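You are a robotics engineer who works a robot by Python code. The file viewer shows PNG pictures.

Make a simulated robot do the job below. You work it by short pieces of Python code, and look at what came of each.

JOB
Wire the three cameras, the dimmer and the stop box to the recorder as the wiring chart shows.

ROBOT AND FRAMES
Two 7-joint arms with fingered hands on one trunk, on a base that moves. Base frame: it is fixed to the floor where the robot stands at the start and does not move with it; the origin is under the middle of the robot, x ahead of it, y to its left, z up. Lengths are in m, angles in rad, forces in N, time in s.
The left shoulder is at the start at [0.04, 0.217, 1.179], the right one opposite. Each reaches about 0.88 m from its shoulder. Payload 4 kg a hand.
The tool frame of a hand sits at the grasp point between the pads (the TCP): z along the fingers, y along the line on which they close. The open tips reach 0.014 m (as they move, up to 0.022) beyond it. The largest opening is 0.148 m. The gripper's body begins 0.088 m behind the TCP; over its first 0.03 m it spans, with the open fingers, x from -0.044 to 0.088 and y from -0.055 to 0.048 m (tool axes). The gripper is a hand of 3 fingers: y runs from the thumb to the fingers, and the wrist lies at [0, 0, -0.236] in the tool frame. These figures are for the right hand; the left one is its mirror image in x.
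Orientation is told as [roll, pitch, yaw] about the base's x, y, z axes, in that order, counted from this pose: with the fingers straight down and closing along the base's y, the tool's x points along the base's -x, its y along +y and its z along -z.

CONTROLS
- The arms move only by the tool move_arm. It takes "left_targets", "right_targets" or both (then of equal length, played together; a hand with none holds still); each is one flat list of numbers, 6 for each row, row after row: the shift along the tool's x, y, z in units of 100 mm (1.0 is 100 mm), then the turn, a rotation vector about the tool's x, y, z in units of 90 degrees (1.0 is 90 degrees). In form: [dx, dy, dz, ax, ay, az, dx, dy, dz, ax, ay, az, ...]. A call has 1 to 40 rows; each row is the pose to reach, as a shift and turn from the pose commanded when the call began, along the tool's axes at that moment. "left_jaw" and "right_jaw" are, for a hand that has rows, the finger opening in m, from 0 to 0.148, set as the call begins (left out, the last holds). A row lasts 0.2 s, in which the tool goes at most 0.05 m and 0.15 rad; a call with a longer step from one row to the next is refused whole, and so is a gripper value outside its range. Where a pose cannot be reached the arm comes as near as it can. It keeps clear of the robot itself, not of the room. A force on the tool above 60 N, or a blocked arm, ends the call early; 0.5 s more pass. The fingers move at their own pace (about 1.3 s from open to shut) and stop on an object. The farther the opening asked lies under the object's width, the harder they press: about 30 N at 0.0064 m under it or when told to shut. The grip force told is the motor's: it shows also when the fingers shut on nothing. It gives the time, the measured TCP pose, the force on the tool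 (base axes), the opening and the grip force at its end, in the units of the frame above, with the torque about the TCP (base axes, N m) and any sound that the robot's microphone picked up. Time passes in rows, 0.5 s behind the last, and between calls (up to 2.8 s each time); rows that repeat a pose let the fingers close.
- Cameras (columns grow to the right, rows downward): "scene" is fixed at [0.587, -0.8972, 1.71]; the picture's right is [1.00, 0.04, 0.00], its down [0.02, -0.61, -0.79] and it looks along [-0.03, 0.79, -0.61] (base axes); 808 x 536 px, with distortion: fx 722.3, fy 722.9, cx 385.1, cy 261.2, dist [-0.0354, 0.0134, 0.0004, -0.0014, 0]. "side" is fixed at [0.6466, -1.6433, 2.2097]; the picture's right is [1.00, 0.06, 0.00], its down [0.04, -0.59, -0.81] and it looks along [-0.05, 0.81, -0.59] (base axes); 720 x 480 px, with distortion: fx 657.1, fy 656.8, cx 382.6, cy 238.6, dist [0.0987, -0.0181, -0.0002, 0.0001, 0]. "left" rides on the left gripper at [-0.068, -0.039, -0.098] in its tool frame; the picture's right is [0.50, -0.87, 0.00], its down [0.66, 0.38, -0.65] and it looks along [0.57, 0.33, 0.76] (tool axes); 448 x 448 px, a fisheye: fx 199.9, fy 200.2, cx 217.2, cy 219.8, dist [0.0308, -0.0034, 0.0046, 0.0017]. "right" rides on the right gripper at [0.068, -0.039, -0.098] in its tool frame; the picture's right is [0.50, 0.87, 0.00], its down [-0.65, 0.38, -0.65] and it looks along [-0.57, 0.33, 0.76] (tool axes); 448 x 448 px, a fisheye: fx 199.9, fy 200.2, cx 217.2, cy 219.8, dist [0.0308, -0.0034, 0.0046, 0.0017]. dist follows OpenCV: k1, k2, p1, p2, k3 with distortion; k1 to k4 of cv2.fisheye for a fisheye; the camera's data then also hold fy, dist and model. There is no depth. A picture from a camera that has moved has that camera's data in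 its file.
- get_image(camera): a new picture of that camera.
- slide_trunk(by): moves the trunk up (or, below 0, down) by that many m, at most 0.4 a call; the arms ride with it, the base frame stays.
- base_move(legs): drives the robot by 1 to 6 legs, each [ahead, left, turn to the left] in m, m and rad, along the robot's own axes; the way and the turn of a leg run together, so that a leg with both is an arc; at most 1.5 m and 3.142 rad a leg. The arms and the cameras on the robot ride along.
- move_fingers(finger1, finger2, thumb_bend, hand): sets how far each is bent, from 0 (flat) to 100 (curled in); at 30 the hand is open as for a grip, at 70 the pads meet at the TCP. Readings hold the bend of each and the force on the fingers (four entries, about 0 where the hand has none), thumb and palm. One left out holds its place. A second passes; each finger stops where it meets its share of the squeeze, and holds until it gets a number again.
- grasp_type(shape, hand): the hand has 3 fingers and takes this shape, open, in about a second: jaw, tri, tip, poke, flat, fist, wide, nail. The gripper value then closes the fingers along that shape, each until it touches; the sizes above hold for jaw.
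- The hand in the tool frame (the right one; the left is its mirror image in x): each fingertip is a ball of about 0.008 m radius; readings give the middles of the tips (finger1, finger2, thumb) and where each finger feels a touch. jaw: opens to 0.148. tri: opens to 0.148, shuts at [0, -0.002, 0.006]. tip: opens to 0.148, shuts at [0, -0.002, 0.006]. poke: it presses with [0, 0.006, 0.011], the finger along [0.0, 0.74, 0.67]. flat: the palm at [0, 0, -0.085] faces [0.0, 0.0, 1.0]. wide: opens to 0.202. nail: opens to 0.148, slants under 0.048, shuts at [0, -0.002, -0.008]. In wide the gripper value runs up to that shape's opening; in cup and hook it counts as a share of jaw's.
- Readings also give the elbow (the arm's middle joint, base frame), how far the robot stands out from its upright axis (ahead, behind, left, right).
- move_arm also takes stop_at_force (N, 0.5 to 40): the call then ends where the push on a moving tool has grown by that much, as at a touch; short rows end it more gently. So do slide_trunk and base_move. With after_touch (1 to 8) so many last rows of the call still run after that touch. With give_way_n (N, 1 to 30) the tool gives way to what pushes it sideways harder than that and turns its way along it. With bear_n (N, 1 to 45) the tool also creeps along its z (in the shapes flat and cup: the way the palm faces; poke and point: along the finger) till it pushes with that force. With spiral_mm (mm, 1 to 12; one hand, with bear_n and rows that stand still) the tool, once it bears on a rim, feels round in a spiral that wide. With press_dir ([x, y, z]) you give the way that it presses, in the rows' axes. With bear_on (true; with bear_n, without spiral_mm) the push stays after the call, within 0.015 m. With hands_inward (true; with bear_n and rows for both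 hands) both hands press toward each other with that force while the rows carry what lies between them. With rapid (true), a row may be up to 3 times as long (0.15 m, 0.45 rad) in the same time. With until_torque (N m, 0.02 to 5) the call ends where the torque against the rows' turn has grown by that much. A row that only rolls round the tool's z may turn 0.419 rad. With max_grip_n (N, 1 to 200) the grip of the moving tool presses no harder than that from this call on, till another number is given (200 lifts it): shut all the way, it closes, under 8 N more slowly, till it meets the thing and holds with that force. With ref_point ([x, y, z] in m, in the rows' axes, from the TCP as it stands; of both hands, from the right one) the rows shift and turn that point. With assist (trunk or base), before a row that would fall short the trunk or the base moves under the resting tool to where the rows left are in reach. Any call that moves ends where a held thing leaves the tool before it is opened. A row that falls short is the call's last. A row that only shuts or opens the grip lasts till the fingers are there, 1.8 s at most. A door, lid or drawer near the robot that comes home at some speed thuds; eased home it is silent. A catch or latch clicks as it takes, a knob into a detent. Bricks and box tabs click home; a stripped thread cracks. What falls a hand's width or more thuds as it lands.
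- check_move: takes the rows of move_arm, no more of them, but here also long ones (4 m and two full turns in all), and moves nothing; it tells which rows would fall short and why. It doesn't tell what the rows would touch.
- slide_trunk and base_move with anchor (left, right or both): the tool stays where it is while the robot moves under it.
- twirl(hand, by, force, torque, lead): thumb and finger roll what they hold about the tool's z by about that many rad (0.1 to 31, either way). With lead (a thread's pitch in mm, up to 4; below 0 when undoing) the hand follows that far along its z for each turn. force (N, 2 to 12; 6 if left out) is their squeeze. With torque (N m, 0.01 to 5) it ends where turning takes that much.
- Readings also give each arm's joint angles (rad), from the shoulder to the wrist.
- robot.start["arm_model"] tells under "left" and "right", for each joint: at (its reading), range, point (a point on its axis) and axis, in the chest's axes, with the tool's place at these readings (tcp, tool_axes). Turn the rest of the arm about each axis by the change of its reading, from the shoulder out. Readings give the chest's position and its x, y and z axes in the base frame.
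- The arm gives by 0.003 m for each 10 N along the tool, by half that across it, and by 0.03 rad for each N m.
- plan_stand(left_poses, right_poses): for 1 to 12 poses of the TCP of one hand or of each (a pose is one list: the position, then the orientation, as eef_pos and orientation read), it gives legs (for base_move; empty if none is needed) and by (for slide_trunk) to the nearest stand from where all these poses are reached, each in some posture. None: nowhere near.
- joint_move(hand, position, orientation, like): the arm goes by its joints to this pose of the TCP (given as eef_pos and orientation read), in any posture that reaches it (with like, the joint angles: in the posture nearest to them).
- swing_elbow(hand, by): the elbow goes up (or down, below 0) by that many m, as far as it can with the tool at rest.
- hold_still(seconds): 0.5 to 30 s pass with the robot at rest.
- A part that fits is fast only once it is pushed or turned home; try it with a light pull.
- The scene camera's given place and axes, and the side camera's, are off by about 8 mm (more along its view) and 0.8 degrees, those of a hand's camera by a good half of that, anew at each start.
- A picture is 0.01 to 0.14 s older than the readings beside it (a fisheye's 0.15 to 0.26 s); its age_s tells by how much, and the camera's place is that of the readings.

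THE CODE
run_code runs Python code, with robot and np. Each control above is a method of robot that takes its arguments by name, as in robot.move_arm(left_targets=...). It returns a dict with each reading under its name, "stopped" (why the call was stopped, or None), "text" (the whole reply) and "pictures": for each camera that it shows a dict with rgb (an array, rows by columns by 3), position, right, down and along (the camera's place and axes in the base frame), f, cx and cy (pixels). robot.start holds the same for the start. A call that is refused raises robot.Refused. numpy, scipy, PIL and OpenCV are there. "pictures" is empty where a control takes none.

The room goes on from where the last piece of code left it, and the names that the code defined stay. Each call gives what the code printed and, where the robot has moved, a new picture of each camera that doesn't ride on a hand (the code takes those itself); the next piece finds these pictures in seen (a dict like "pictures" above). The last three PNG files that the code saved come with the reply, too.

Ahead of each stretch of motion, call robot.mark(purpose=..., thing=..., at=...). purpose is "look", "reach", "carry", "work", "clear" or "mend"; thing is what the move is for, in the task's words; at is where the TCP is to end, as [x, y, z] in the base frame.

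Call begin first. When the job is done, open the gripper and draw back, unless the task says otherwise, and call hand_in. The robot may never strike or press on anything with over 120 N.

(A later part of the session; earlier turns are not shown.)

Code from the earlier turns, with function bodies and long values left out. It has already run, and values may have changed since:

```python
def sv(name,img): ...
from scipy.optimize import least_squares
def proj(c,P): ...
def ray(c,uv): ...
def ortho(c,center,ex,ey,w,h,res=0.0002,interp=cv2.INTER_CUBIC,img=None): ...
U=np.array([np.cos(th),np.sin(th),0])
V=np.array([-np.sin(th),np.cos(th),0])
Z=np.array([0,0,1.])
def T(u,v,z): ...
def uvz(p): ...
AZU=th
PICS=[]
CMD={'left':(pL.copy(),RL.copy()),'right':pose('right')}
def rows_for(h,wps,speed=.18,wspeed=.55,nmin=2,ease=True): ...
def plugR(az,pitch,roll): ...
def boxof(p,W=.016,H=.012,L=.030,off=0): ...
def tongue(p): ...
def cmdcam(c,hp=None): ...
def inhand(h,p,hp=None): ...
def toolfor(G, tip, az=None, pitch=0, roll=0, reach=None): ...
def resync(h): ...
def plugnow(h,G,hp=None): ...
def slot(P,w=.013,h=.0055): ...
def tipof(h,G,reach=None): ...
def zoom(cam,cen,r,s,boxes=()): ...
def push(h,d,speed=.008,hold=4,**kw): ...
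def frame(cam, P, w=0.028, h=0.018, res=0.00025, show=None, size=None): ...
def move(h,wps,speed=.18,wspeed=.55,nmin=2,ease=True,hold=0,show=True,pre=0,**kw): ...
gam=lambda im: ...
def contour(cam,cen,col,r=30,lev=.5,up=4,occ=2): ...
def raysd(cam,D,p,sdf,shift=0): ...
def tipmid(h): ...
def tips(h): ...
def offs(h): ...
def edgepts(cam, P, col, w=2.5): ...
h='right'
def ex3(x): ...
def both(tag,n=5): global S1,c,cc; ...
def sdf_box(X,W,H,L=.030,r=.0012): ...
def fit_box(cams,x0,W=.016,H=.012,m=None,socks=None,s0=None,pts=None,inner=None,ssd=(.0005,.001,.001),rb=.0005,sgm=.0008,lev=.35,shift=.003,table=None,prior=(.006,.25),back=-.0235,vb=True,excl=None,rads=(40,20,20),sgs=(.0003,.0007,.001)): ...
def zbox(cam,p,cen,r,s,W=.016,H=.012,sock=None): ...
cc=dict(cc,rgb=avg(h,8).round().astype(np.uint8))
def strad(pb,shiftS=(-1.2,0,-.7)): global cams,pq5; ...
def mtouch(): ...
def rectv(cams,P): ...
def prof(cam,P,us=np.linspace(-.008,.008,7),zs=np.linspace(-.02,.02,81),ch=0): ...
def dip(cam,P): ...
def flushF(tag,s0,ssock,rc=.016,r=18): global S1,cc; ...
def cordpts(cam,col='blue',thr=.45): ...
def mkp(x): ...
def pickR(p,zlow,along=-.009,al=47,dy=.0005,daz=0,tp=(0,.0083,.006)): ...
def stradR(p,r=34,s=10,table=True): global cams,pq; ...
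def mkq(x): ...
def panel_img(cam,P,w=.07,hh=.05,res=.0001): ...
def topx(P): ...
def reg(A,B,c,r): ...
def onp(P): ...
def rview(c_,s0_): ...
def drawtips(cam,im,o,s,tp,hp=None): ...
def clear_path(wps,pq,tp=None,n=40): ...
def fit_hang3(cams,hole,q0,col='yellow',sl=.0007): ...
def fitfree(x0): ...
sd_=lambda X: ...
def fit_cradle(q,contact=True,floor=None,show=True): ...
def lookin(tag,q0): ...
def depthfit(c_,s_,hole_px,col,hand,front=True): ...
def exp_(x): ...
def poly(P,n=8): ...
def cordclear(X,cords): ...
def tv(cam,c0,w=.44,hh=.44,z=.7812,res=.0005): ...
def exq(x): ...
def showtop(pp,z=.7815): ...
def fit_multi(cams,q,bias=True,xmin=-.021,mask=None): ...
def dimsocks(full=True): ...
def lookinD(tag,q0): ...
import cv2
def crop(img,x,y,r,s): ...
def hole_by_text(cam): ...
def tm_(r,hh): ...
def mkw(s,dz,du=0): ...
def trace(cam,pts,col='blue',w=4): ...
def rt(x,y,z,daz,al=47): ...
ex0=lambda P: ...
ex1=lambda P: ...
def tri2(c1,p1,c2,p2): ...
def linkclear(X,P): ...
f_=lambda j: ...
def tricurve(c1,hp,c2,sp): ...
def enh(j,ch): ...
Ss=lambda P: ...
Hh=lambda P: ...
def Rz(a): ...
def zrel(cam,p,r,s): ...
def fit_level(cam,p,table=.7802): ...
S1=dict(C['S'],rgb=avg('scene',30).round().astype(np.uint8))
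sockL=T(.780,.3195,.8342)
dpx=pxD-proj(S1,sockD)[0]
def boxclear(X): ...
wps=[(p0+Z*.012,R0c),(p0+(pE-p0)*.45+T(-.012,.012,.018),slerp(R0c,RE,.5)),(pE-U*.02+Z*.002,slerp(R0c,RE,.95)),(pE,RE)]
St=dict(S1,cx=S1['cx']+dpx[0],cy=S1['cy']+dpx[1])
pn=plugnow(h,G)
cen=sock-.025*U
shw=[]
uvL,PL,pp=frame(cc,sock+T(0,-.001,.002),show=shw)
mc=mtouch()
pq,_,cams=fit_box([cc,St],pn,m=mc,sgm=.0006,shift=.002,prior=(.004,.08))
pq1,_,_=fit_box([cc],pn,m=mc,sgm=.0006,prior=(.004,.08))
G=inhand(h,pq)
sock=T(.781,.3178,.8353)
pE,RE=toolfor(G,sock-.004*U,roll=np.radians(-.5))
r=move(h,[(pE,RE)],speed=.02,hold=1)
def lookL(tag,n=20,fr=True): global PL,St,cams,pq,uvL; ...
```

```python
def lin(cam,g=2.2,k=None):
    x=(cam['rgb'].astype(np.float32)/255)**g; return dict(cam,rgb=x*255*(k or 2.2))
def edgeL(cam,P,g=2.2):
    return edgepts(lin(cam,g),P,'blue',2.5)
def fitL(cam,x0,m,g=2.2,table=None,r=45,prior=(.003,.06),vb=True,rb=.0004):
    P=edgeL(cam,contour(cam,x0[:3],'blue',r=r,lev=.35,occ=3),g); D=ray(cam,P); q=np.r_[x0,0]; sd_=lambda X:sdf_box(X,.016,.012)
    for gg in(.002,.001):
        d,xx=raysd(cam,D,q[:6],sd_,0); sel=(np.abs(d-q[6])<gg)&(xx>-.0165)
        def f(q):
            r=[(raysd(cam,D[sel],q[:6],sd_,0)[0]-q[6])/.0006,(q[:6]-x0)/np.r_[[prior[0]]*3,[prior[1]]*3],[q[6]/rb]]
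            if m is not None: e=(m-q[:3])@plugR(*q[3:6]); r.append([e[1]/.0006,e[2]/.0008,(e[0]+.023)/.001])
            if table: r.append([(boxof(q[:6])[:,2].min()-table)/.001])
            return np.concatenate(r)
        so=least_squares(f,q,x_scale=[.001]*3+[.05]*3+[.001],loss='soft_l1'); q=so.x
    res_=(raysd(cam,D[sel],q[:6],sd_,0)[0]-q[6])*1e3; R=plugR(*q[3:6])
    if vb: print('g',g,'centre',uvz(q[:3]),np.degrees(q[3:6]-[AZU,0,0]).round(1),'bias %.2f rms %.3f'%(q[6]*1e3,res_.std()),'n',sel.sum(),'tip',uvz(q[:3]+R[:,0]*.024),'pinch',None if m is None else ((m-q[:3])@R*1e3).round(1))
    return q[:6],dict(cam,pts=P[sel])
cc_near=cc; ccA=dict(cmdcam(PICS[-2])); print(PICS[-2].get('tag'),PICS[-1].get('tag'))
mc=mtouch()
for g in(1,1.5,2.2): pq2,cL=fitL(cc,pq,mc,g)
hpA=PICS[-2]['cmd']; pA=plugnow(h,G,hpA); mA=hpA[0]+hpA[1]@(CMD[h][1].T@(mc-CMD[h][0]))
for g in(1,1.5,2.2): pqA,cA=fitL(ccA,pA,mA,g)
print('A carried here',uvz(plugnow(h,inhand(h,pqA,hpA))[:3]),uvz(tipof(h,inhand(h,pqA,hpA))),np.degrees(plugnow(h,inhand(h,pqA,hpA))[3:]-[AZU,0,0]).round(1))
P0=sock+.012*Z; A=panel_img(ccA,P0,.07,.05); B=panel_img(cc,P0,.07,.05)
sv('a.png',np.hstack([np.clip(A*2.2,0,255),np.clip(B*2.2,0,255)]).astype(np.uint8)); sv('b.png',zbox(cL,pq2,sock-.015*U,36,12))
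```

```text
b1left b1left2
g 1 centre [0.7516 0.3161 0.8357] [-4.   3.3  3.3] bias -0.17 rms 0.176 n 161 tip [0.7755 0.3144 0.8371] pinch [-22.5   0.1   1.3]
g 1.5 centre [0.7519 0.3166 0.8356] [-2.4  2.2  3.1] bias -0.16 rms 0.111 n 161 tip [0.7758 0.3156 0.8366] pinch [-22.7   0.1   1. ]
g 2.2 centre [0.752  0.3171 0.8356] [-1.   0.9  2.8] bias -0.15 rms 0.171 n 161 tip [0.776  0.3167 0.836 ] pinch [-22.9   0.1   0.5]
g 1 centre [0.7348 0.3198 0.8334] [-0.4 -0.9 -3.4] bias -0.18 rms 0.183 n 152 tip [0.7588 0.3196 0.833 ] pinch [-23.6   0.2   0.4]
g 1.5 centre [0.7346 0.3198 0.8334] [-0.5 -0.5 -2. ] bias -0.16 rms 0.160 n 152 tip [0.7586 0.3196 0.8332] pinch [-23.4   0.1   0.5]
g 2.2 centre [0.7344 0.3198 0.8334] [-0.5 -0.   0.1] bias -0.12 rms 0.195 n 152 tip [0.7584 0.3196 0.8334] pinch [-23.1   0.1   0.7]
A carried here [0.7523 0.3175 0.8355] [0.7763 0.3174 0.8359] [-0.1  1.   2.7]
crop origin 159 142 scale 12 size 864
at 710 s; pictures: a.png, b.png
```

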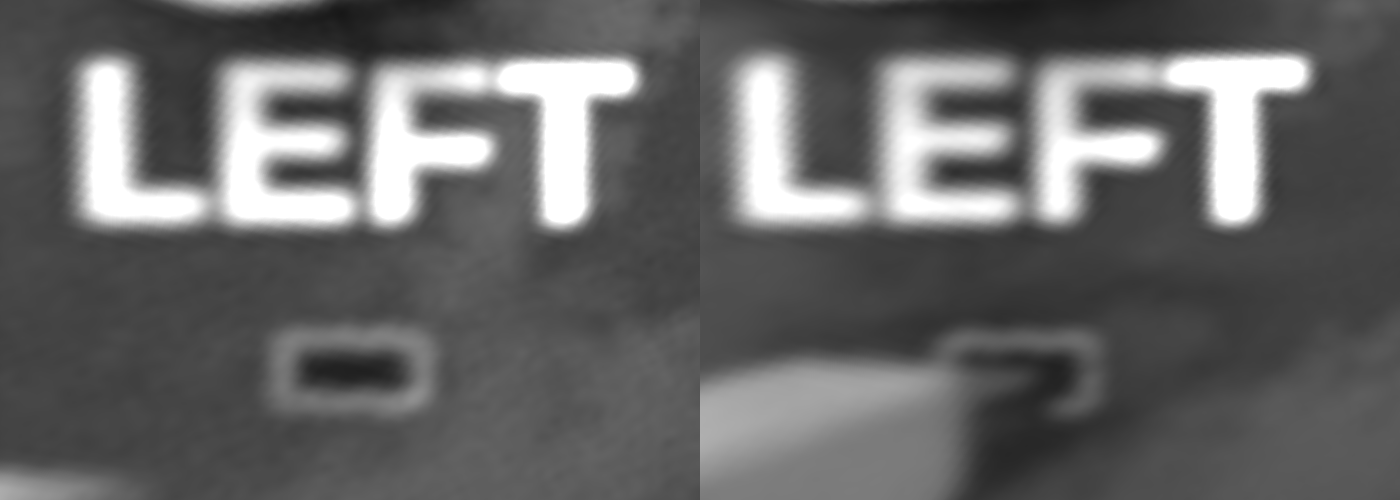

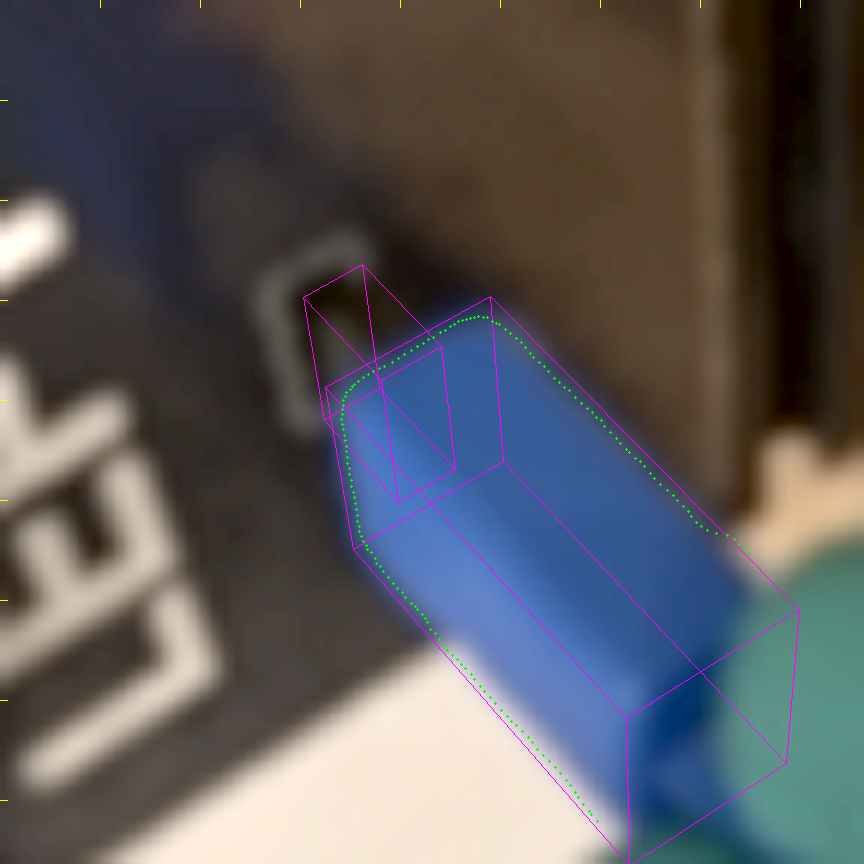

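```python
pq2=np.r_[T(.7521,.3171,.8356),AZU+np.radians(-1.3),np.radians(1.1),np.radians(2.5)]; G=inhand(h,pq2); tp=tipof(h,G); print(uvz(tp))
pE,RE=toolfor(G,tp+T(.002,.0012,-.0006),az=AZU+np.radians(-.3),pitch=np.radians(.3),roll=np.radians(.5))
r=move(h,[(pE,RE)],speed=.008,hold=2); tips(h); offs(h)
sock=T(.7795,.319,.8353); hbA=frame(ccA,T(.7795,.3162,.8356))[1]
def slot_by_text(cam):
    P0=hbA+.012*Z; A=panel_img(ccA,P0,.08,.05); B=panel_img(cam,P0,.08,.05); mk_=np.zeros(A.shape,np.uint8); mk_[40:250,60:740]=1
    m=cv2.matchTemplate(B[0:300,200:800],A[50:240,400:700],cv2.TM_CCOEFF_NORMED); j=np.unravel_index(m.argmax(),m.shape); W=np.array([[1,0,j[1]-200],[0,1,j[0]-50]],np.float32)
    Ac=A[40:250,90:720].copy(); W[:,2]+=[90,40]; cc_,W=cv2.findTransformECC(Ac,B,W,cv2.MOTION_AFFINE,(3,100,1e-6),None,5)
    q=W@np.array([399.5-90,369.5-40,1]); P=P0-V*(q[0]-399.5)*1e-4-Z*(q[1]-249.5)*1e-4; print('ecc %.3f'%cc_,'scale',W[:,:2].round(3).ravel(),'slot',uvz(P)); return P
def lookL(tag,n=24):
    global pq2,Ps,cL
    both(tag,n); Ps=slot_by_text(cc); pq2,cL=fitL(cc,plugnow(h,G),mtouch(),1.8,prior=(.002,.02)); tp=pq2[:3]+plugR(*pq2[3:])[:,0]*.024
    print('tip-slot',(uvz(tp-Ps)*1e3).round(1))
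    g=ortho(cc,Ps-.003*V,-V,-Z,.044,.024,.00005,img=cc['rgb'].astype(np.float32)); im=(np.clip(g/np.percentile(g.mean(2),90),0,1)**.9*255).astype(np.uint8).copy(); im0=im.copy(); H_,W_=im.shape[:2]
    cx=W_/2-60; cv2.rectangle(im,(int(cx-120),int(H_/2-45)),(int(cx+120),int(H_/2+45)),(255,0,255),1)
    tg=tongue(pq2); o=cc['position']; tt=o+(tg-o)*(((Ps-o)@U)/((tg-o)@U))[:,None]; xy=np.c_[cx-(tt-Ps)@V/.00005,H_/2-(tt-Ps)@Z/.00005].astype(int)
    for a,b in((4,5),(5,7),(7,6),(6,4),(0,4),(1,5),(3,7)): cv2.line(im,tuple(map(int,xy[a])),tuple(map(int,xy[b])),(0,255,0),1)
    sv('a.png',np.hstack([im,im0])); sv('b.png',zbox(cL,pq2,Ps-.015*U,36,12))
lookL('b1left3')
```

```text
[0.7761 0.3166 0.8361]
t 711.2 right uvz [0.7294 0.3132 0.8436] F [ 0.7  0.6 -0.3] w 0.1083 gf 5.0 q [ 0.85  0.2  -1.08  1.5   0.54 -1.14 -1.28]
  rows 4 err mm [ 1.1  0.8 -0. ] rot [0.001 0.002 0.003]
bend [68.0, 68.0, 19.0] rho [0.0098 0.0097 0.1159] z [ 0.0065  0.0074 -0.0172] ff [6.2, 5.2, 0.1, 0.0, 0.0, 0.1] sep 16.4 touch [[0.0031, 0.0052, 0.0082], [-0.0035, 0.0051, 0.0098], None]
tips [[8.5, 4.9, 6.5], [-7.9, 5.6, 7.4]] touch-centre [-0.5 -0.1  2.1] below axis 1.3 F [ 0.7  0.6 -0.3]
ecc 0.983 scale [ 1.025  0.002 -0.004  1.016] slot [0.7795 0.3192 0.8344]
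g 1.8 centre [0.7544 0.318  0.8354] [-0.   0.7  1. ] bias -0.15 rms 0.137 n 161 tip [0.7784 0.318  0.8357] pinch [-23.    0.1   0.4]
tip-slot [-1.1 -1.2  1.2]
crop origin 162 145 scale 12 size 864
at 711 s; pictures: scene, side, a.png, b.png
```

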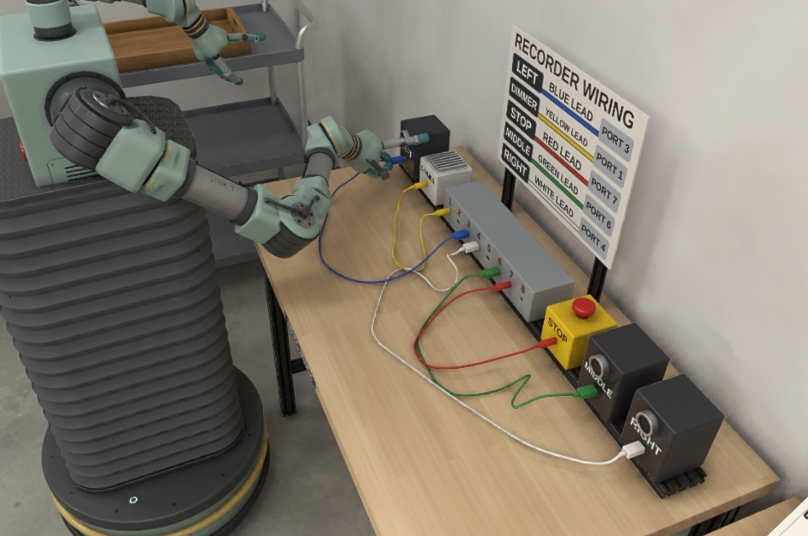

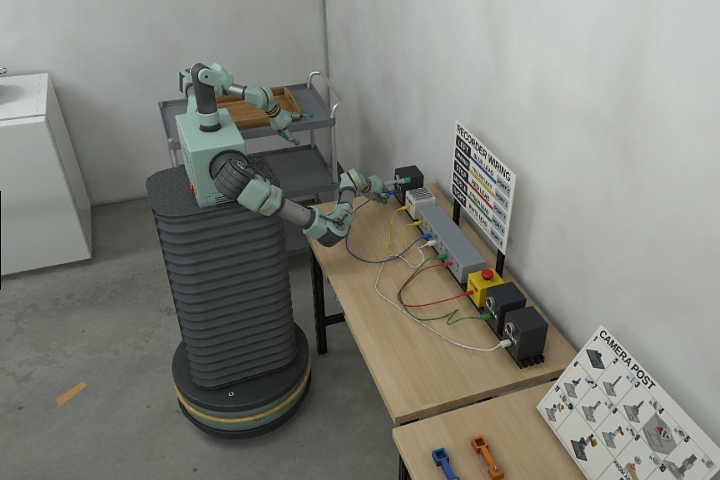

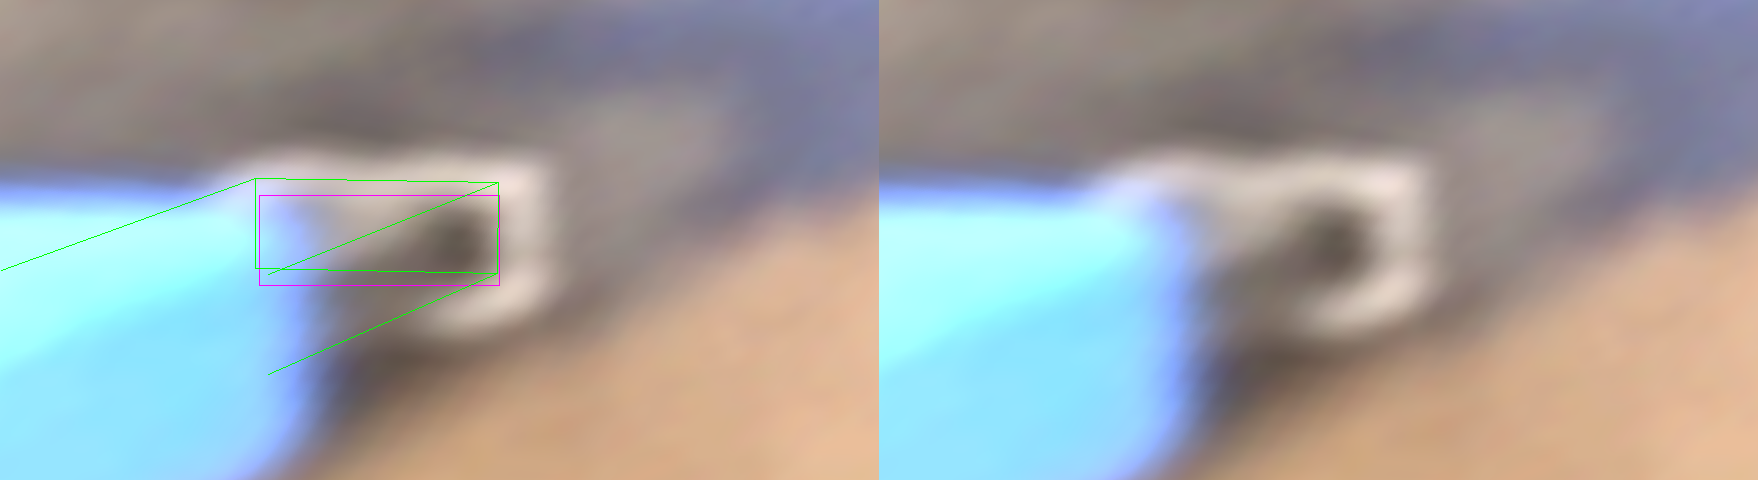

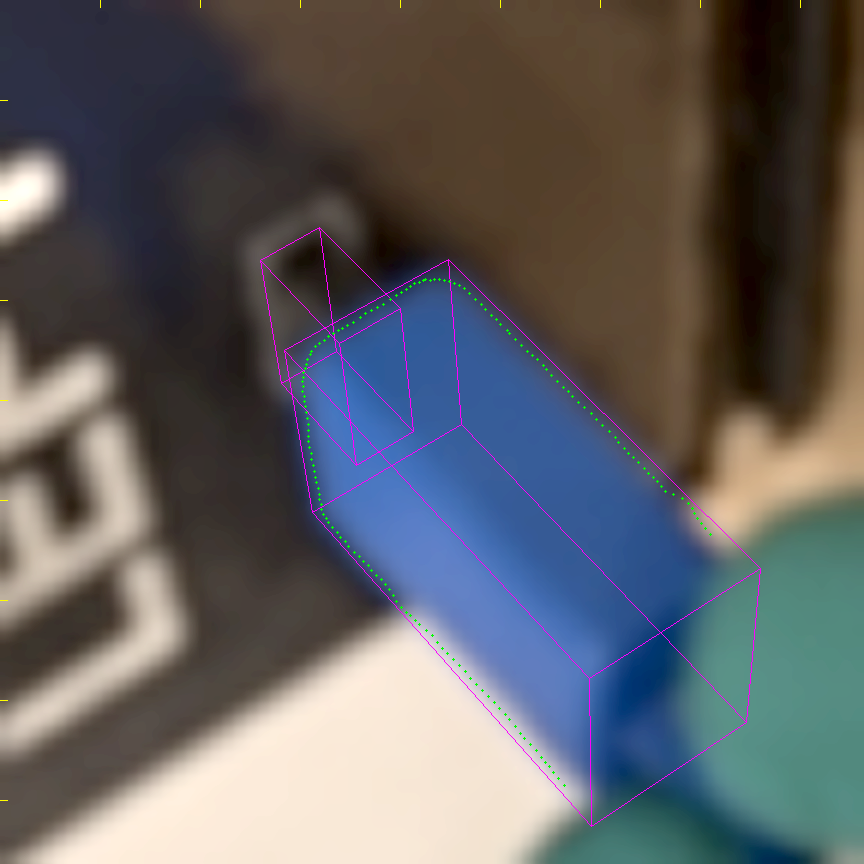

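```python
robot.mark(purpose='work',thing='blue plug into the LEFT camera socket',at=[float(x) for x in CMD[h][0]+T(.003,.0006,-.001)])
G=inhand(h,pq2); p0,R0_=CMD[h]
r=move(h,[(p0+T(0,.0006,-.001),R0_),(p0+T(.0032,.0006,-.001),R0_)],speed=.004,ease=False,hold=4); tips(h); offs(h); tipmid(h)
lookL('b1feed')
```

```text
t 713.7 right uvz [0.7311 0.3147 0.8425] F [-1.7  0.9 -0.4] w 0.1057 gf 5.7 q [ 0.85  0.2  -1.08  1.48  0.54 -1.13 -1.29]
  rows 10 err mm [-0.4  1.7 -0.1] rot [-0.001  0.002  0.006]
bend [69.0, 70.0, 19.0] rho [0.0088 0.0092 0.1159] z [ 0.0054  0.0063 -0.0172] ff [6.1, 5.9, 0.0, 0.0, 0.0, 0.0] sep 17.3 touch [[0.0039, 0.0033, 0.0076], [-0.0063, 0.0009, 0.012], None]
tips [[8.4, 2.7, 5.4], [-8.9, 2.3, 6.3]] touch-centre [-0.9 -0.4  4. ] below axis 2.4 F [-1.7  0.9 -0.4]
tipmid [0.7337 0.3182 0.8379] rel sock [-45.8  -0.8   2.6] meanF [-2.4  0.4 -0.3]
ecc 0.981 scale [ 1.004  0.004 -0.003  0.999] slot [0.7795 0.3168 0.8359]
g 1.8 centre [0.7591 0.3184 0.8354] [ 0.4 -0.8  2.9] bias -0.04 rms 0.147 n 154 tip [0.7831 0.3186 0.8351] pinch [-21.8  -0.    0.6]
tip-slot [ 3.6  1.8 -0.8]
crop origin 161 147 scale 12 size 864
at 714 s; pictures: scene, side, a.png, b.png
```

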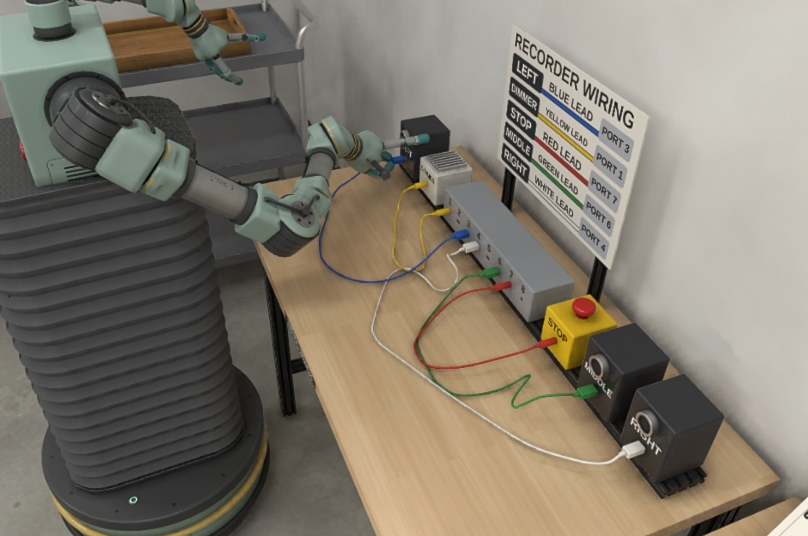

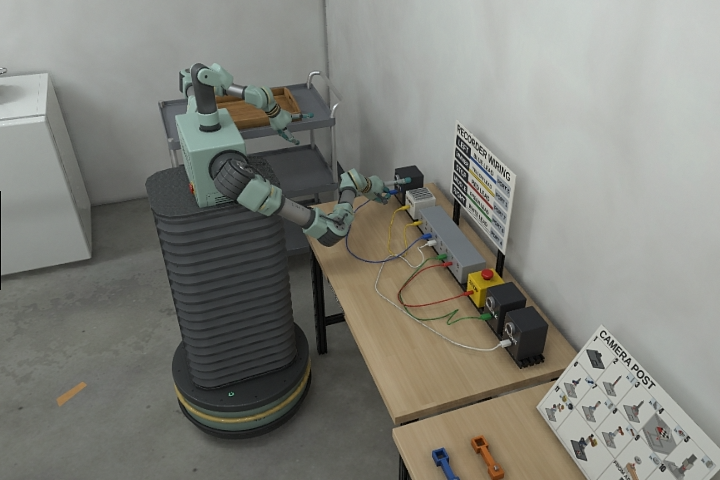

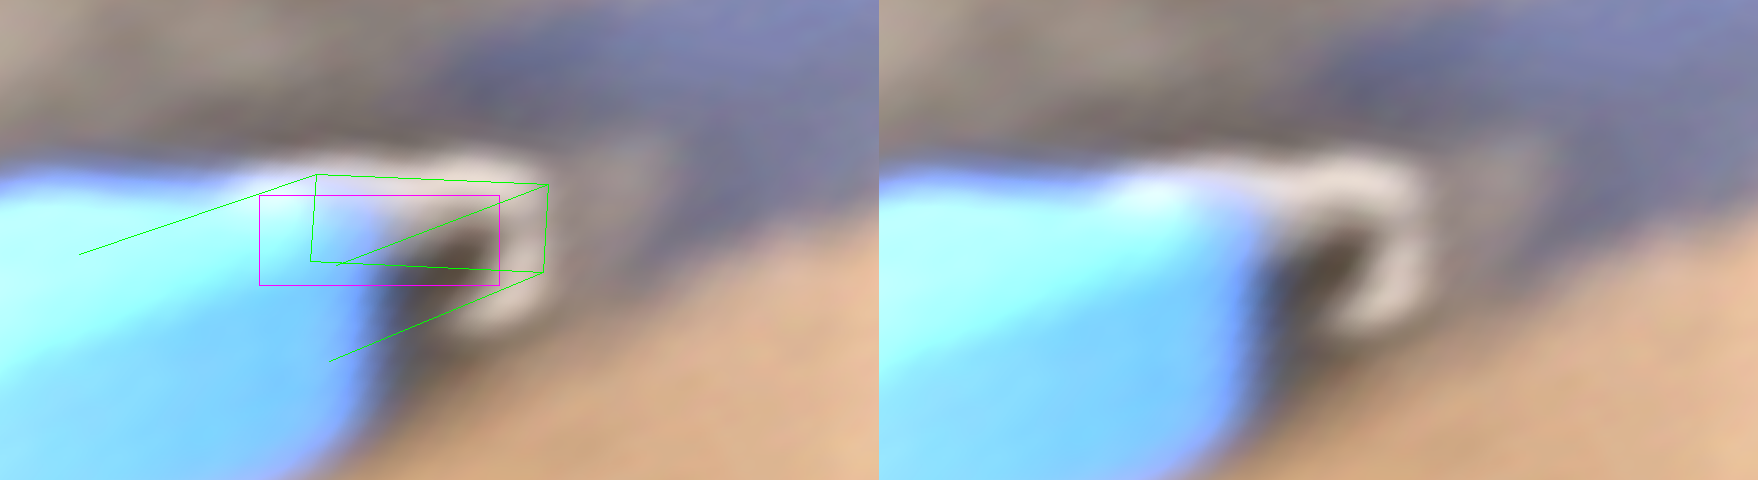

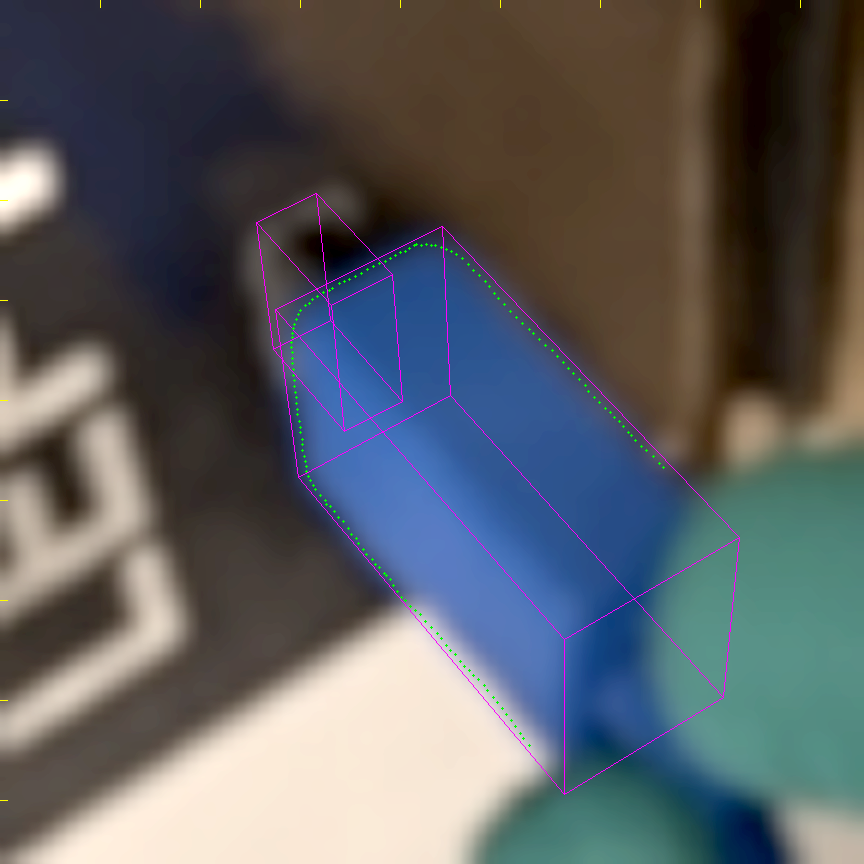

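```python
Rt=CMD[h][1]; upv=np.cross(U,-Rt[:,0]); upv*=np.sign(upv[2]); UP=uvz(upv/np.linalg.norm(upv)); print(UP)
r=push(h,np.array([6.5,0,0])-.5*UP,speed=.006,hold=4); tipmid(h); offs(h)
G=inhand(h,np.r_[pq2[:3]+.002*U,pq2[3:]]); lookL('b1push1')
```

```text
[ 0.     -0.5944  0.8042]
t 715.8 right uvz [0.7339 0.3166 0.8411] F [-7.9 -0.5  0.3] w 0.1079 gf 7.7 q [ 0.86  0.2  -1.09  1.45  0.55 -1.11 -1.3 ]
  rows 10 err mm [-4.1  3.3 -1.1] rot [-0.002  0.005  0.009]
bend [69.0, 69.0, 17.0] rho [0.0104 0.0103 0.1154] z [ 0.0064  0.0057 -0.016 ] ff [7.4, 7.2, 0.0, 0.0, 0.0, 0.0] sep 17.7 touch [[0.0025, 0.0063, 0.0073], [-0.0049, 0.0036, 0.0099], None]
torque [-0.012  0.049  0.05 ] [[0.0091, 0.005, 0.0064], [-0.0086, 0.0056, 0.0057], [-0.0004, -0.1154, -0.016]]
tipmid [0.7347 0.3212 0.8345] rel sock [-44.8   2.2  -0.8] meanF [-8.   0.4  0.1]
tips [[9.1, 5.0, 6.4], [-8.6, 5.6, 5.7]] touch-centre [-1.5 -0.4  2.6] below axis 1.5 F [-7.9 -0.5  0.3]
ecc 0.981 scale [ 0.977  0.009 -0.002  0.973] slot [0.7795 0.3132 0.8376]
g 1.8 centre [0.7637 0.3193 0.8346] [0.9 1.6 2.7] bias -0.27 rms 0.130 n 159 tip [0.7877 0.3197 0.8352] pinch [-22.7   0.3   0.9]
tip-slot [ 8.2  6.4 -2.4]
crop origin 164 151 scale 12 size 864
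at 716 s; pictures: scene, side, a.png, b.png
```

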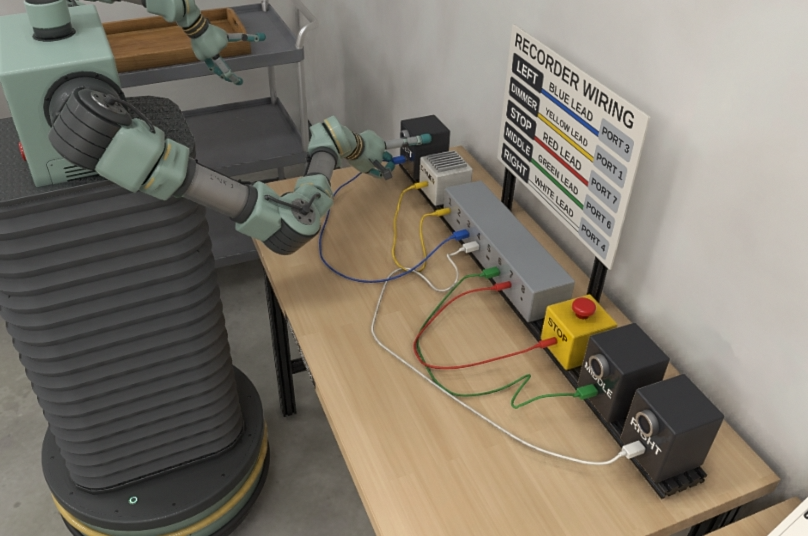

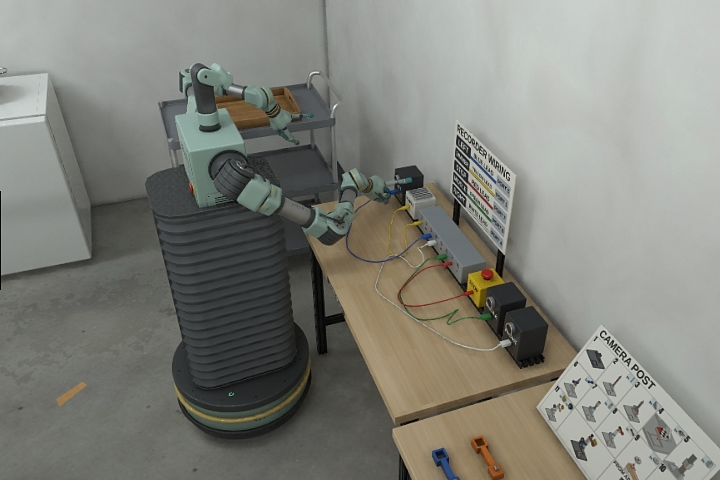

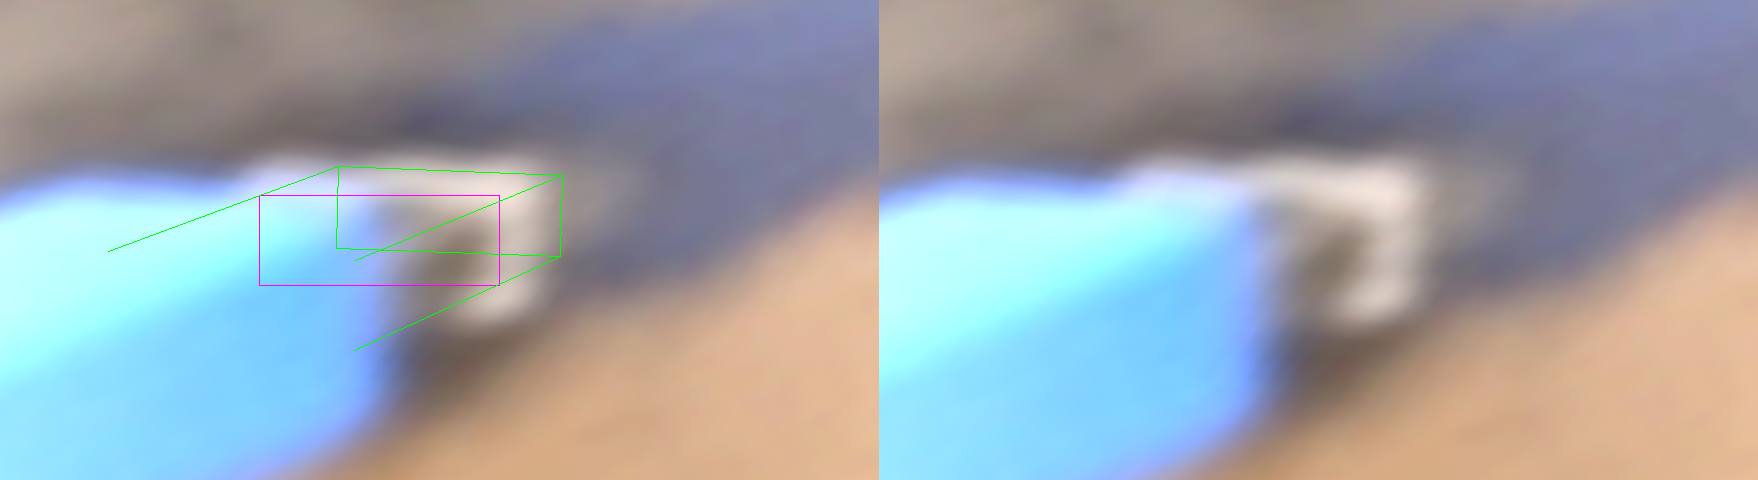

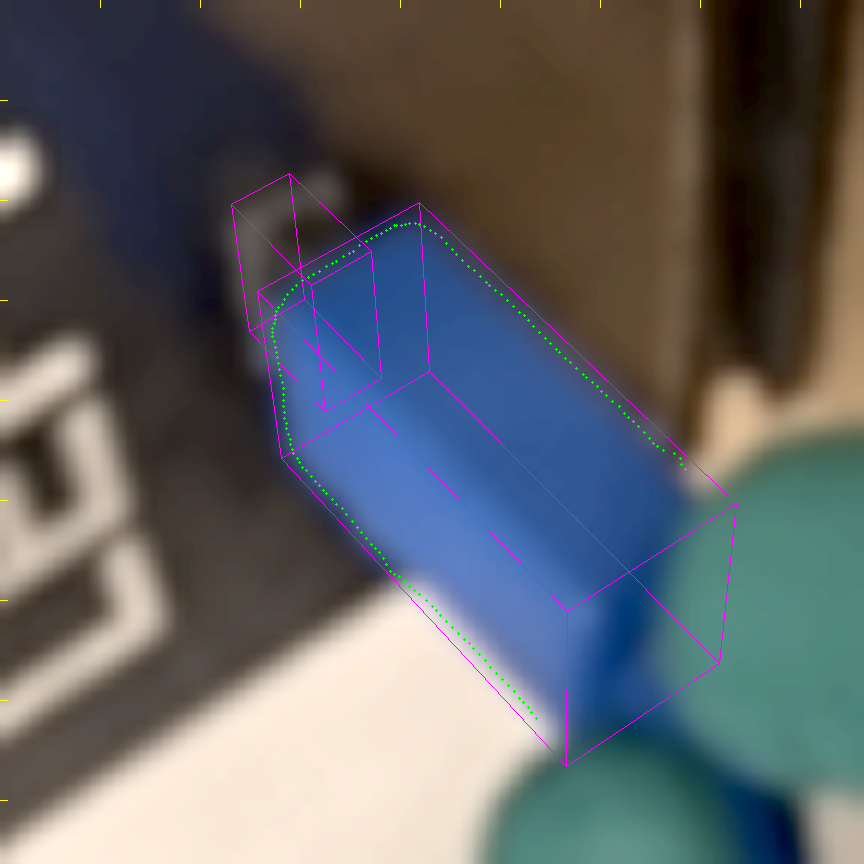

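```python
r=push(h,[8,-2.0,1.6],speed=.007,hold=4); tipmid(h); offs(h)
G=inhand(h,np.r_[pq2[:3]+.007*U,pq2[3:]]); lookL('b1push2')
```

```text
t 717.9 right uvz [0.7424 0.3153 0.8443] F [-10.6  -0.3   0.2] w 0.1109 gf 7.9 q [ 0.88  0.19 -1.09  1.42  0.56 -1.09 -1.32]
  rows 10 err mm [-3.6  4.   0.5] rot [-0.     0.006  0.011]
bend [68.0, 68.0, 13.0] rho [0.0117 0.0123 0.1163] z [ 0.0068  0.0072 -0.0169] ff [7.8, 8.9, 0.1, 0.0, 0.0, 0.0] sep 18.5 touch [[0.004, 0.0072, 0.0082], [-0.0052, 0.0072, 0.0099], None]
torque [0.023 0.077 0.1  ] [[0.0092, 0.0072, 0.0068], [-0.0093, 0.0081, 0.0072], [-0.0004, -0.1163, -0.0169]]
tipmid [0.7423 0.3216 0.836 ] rel sock [-37.2   2.6   0.7] meanF [-10.9   0.7   0.1]
tips [[9.2, 7.2, 6.8], [-9.3, 8.1, 7.2]] touch-centre [-0.6 -0.4  2.1] below axis 1.1 F [-10.6  -0.3   0.2]
ecc 0.974 scale [ 0.958  0.011 -0.004  0.956] slot [0.7795 0.311  0.8381]
g 1.8 centre [0.7705 0.3187 0.8346] [1.  1.3 2.2] bias -0.28 rms 0.113 n 113 tip [0.7944 0.3192 0.8351] pinch [-22.7  -0.    0.7]
tip-slot [14.9  8.1 -2.9]
crop origin 172 157 scale 12 size 864
at 718 s; pictures: scene, side, a.png, b.png
```

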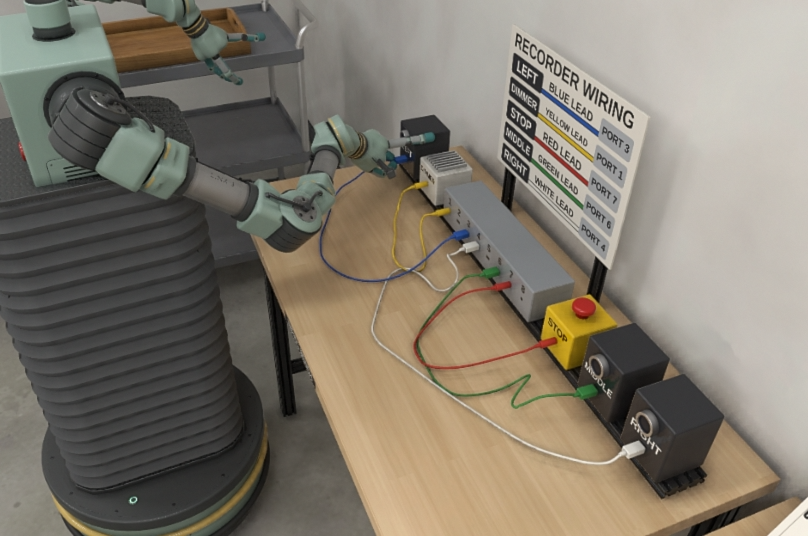

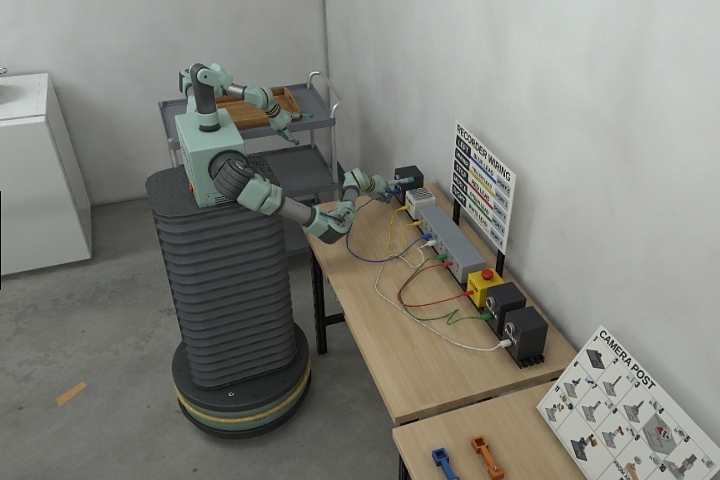

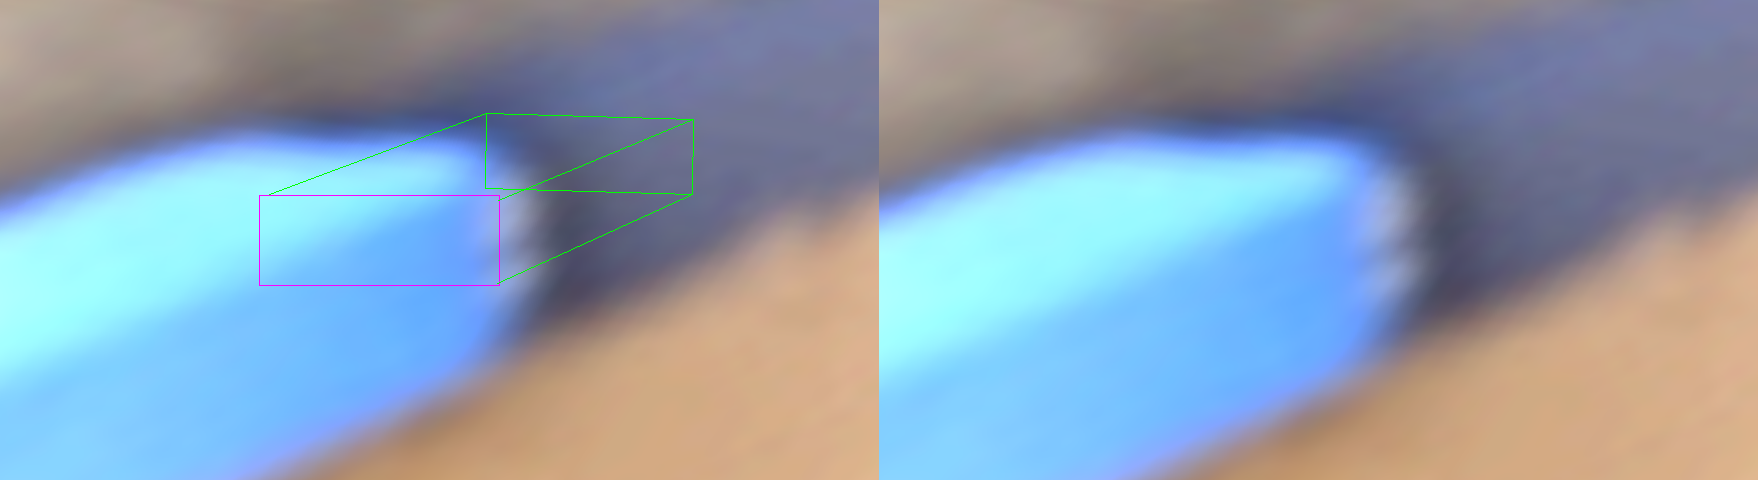

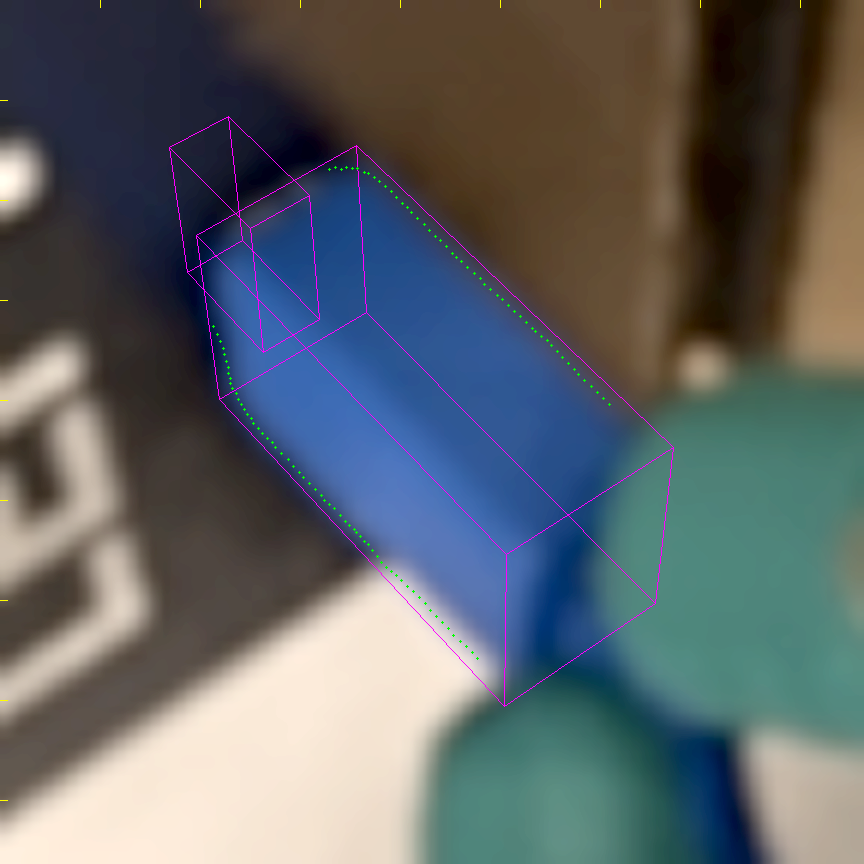

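```python
r=push(h,[8.5,-3.4,3.2],speed=.008,hold=4); tipmid(h); offs(h)
G=inhand(h,np.r_[pq2[:3]+.005*U,pq2[3:]]); lookL('b1push3')
```

```text
t 720.2 right uvz [0.7463 0.3132 0.8465] F [-20.5  -1.1   1.6] w 0.1137 gf 11.9 q [ 0.9   0.2  -1.09  1.41  0.59 -1.08 -1.34]
  rows 11 err mm [-8.2  5.3 -0.5] rot [-0.002  0.013  0.014]
bend [66.0, 67.0, 16.0] rho [0.0149 0.0141 0.1151] z [ 0.0064  0.0069 -0.0161] ff [11.8, 12.7, 0.0, 0.1, 0.0, 0.0] sep 18.4 touch [[0.006, 0.0096, 0.0094], [-0.0058, 0.0098, 0.0094], None]
torque [-0.016  0.214  0.17 ] [[0.0103, 0.0108, 0.0064], [-0.0081, 0.0116, 0.0069], [0.0002, -0.1151, -0.0161]]
tipmid [0.7433 0.32   0.8357] rel sock [-36.2   1.    0.4] meanF [-20.   -1.3   1.4]
tips [[10.3, 10.8, 6.4], [-8.1, 11.6, 6.9]] touch-centre [-1.  -1.5  2.8] below axis 0.8 F [-20.5  -1.1   1.6]
ecc 0.969 scale [ 0.889  0.014 -0.003  0.888] slot [0.7795 0.3021 0.841 ]
g 1.8 centre [0.7758 0.3162 0.8347] [1.6 0.6 2. ] bias -0.32 rms 0.203 n 110 tip [0.7998 0.3169 0.8349] pinch [-21.   -0.1   1.4]
tip-slot [20.3 14.7 -6.1]
crop origin 180 161 scale 12 size 864
at 720 s; pictures: scene, side, a.png, b.png
```

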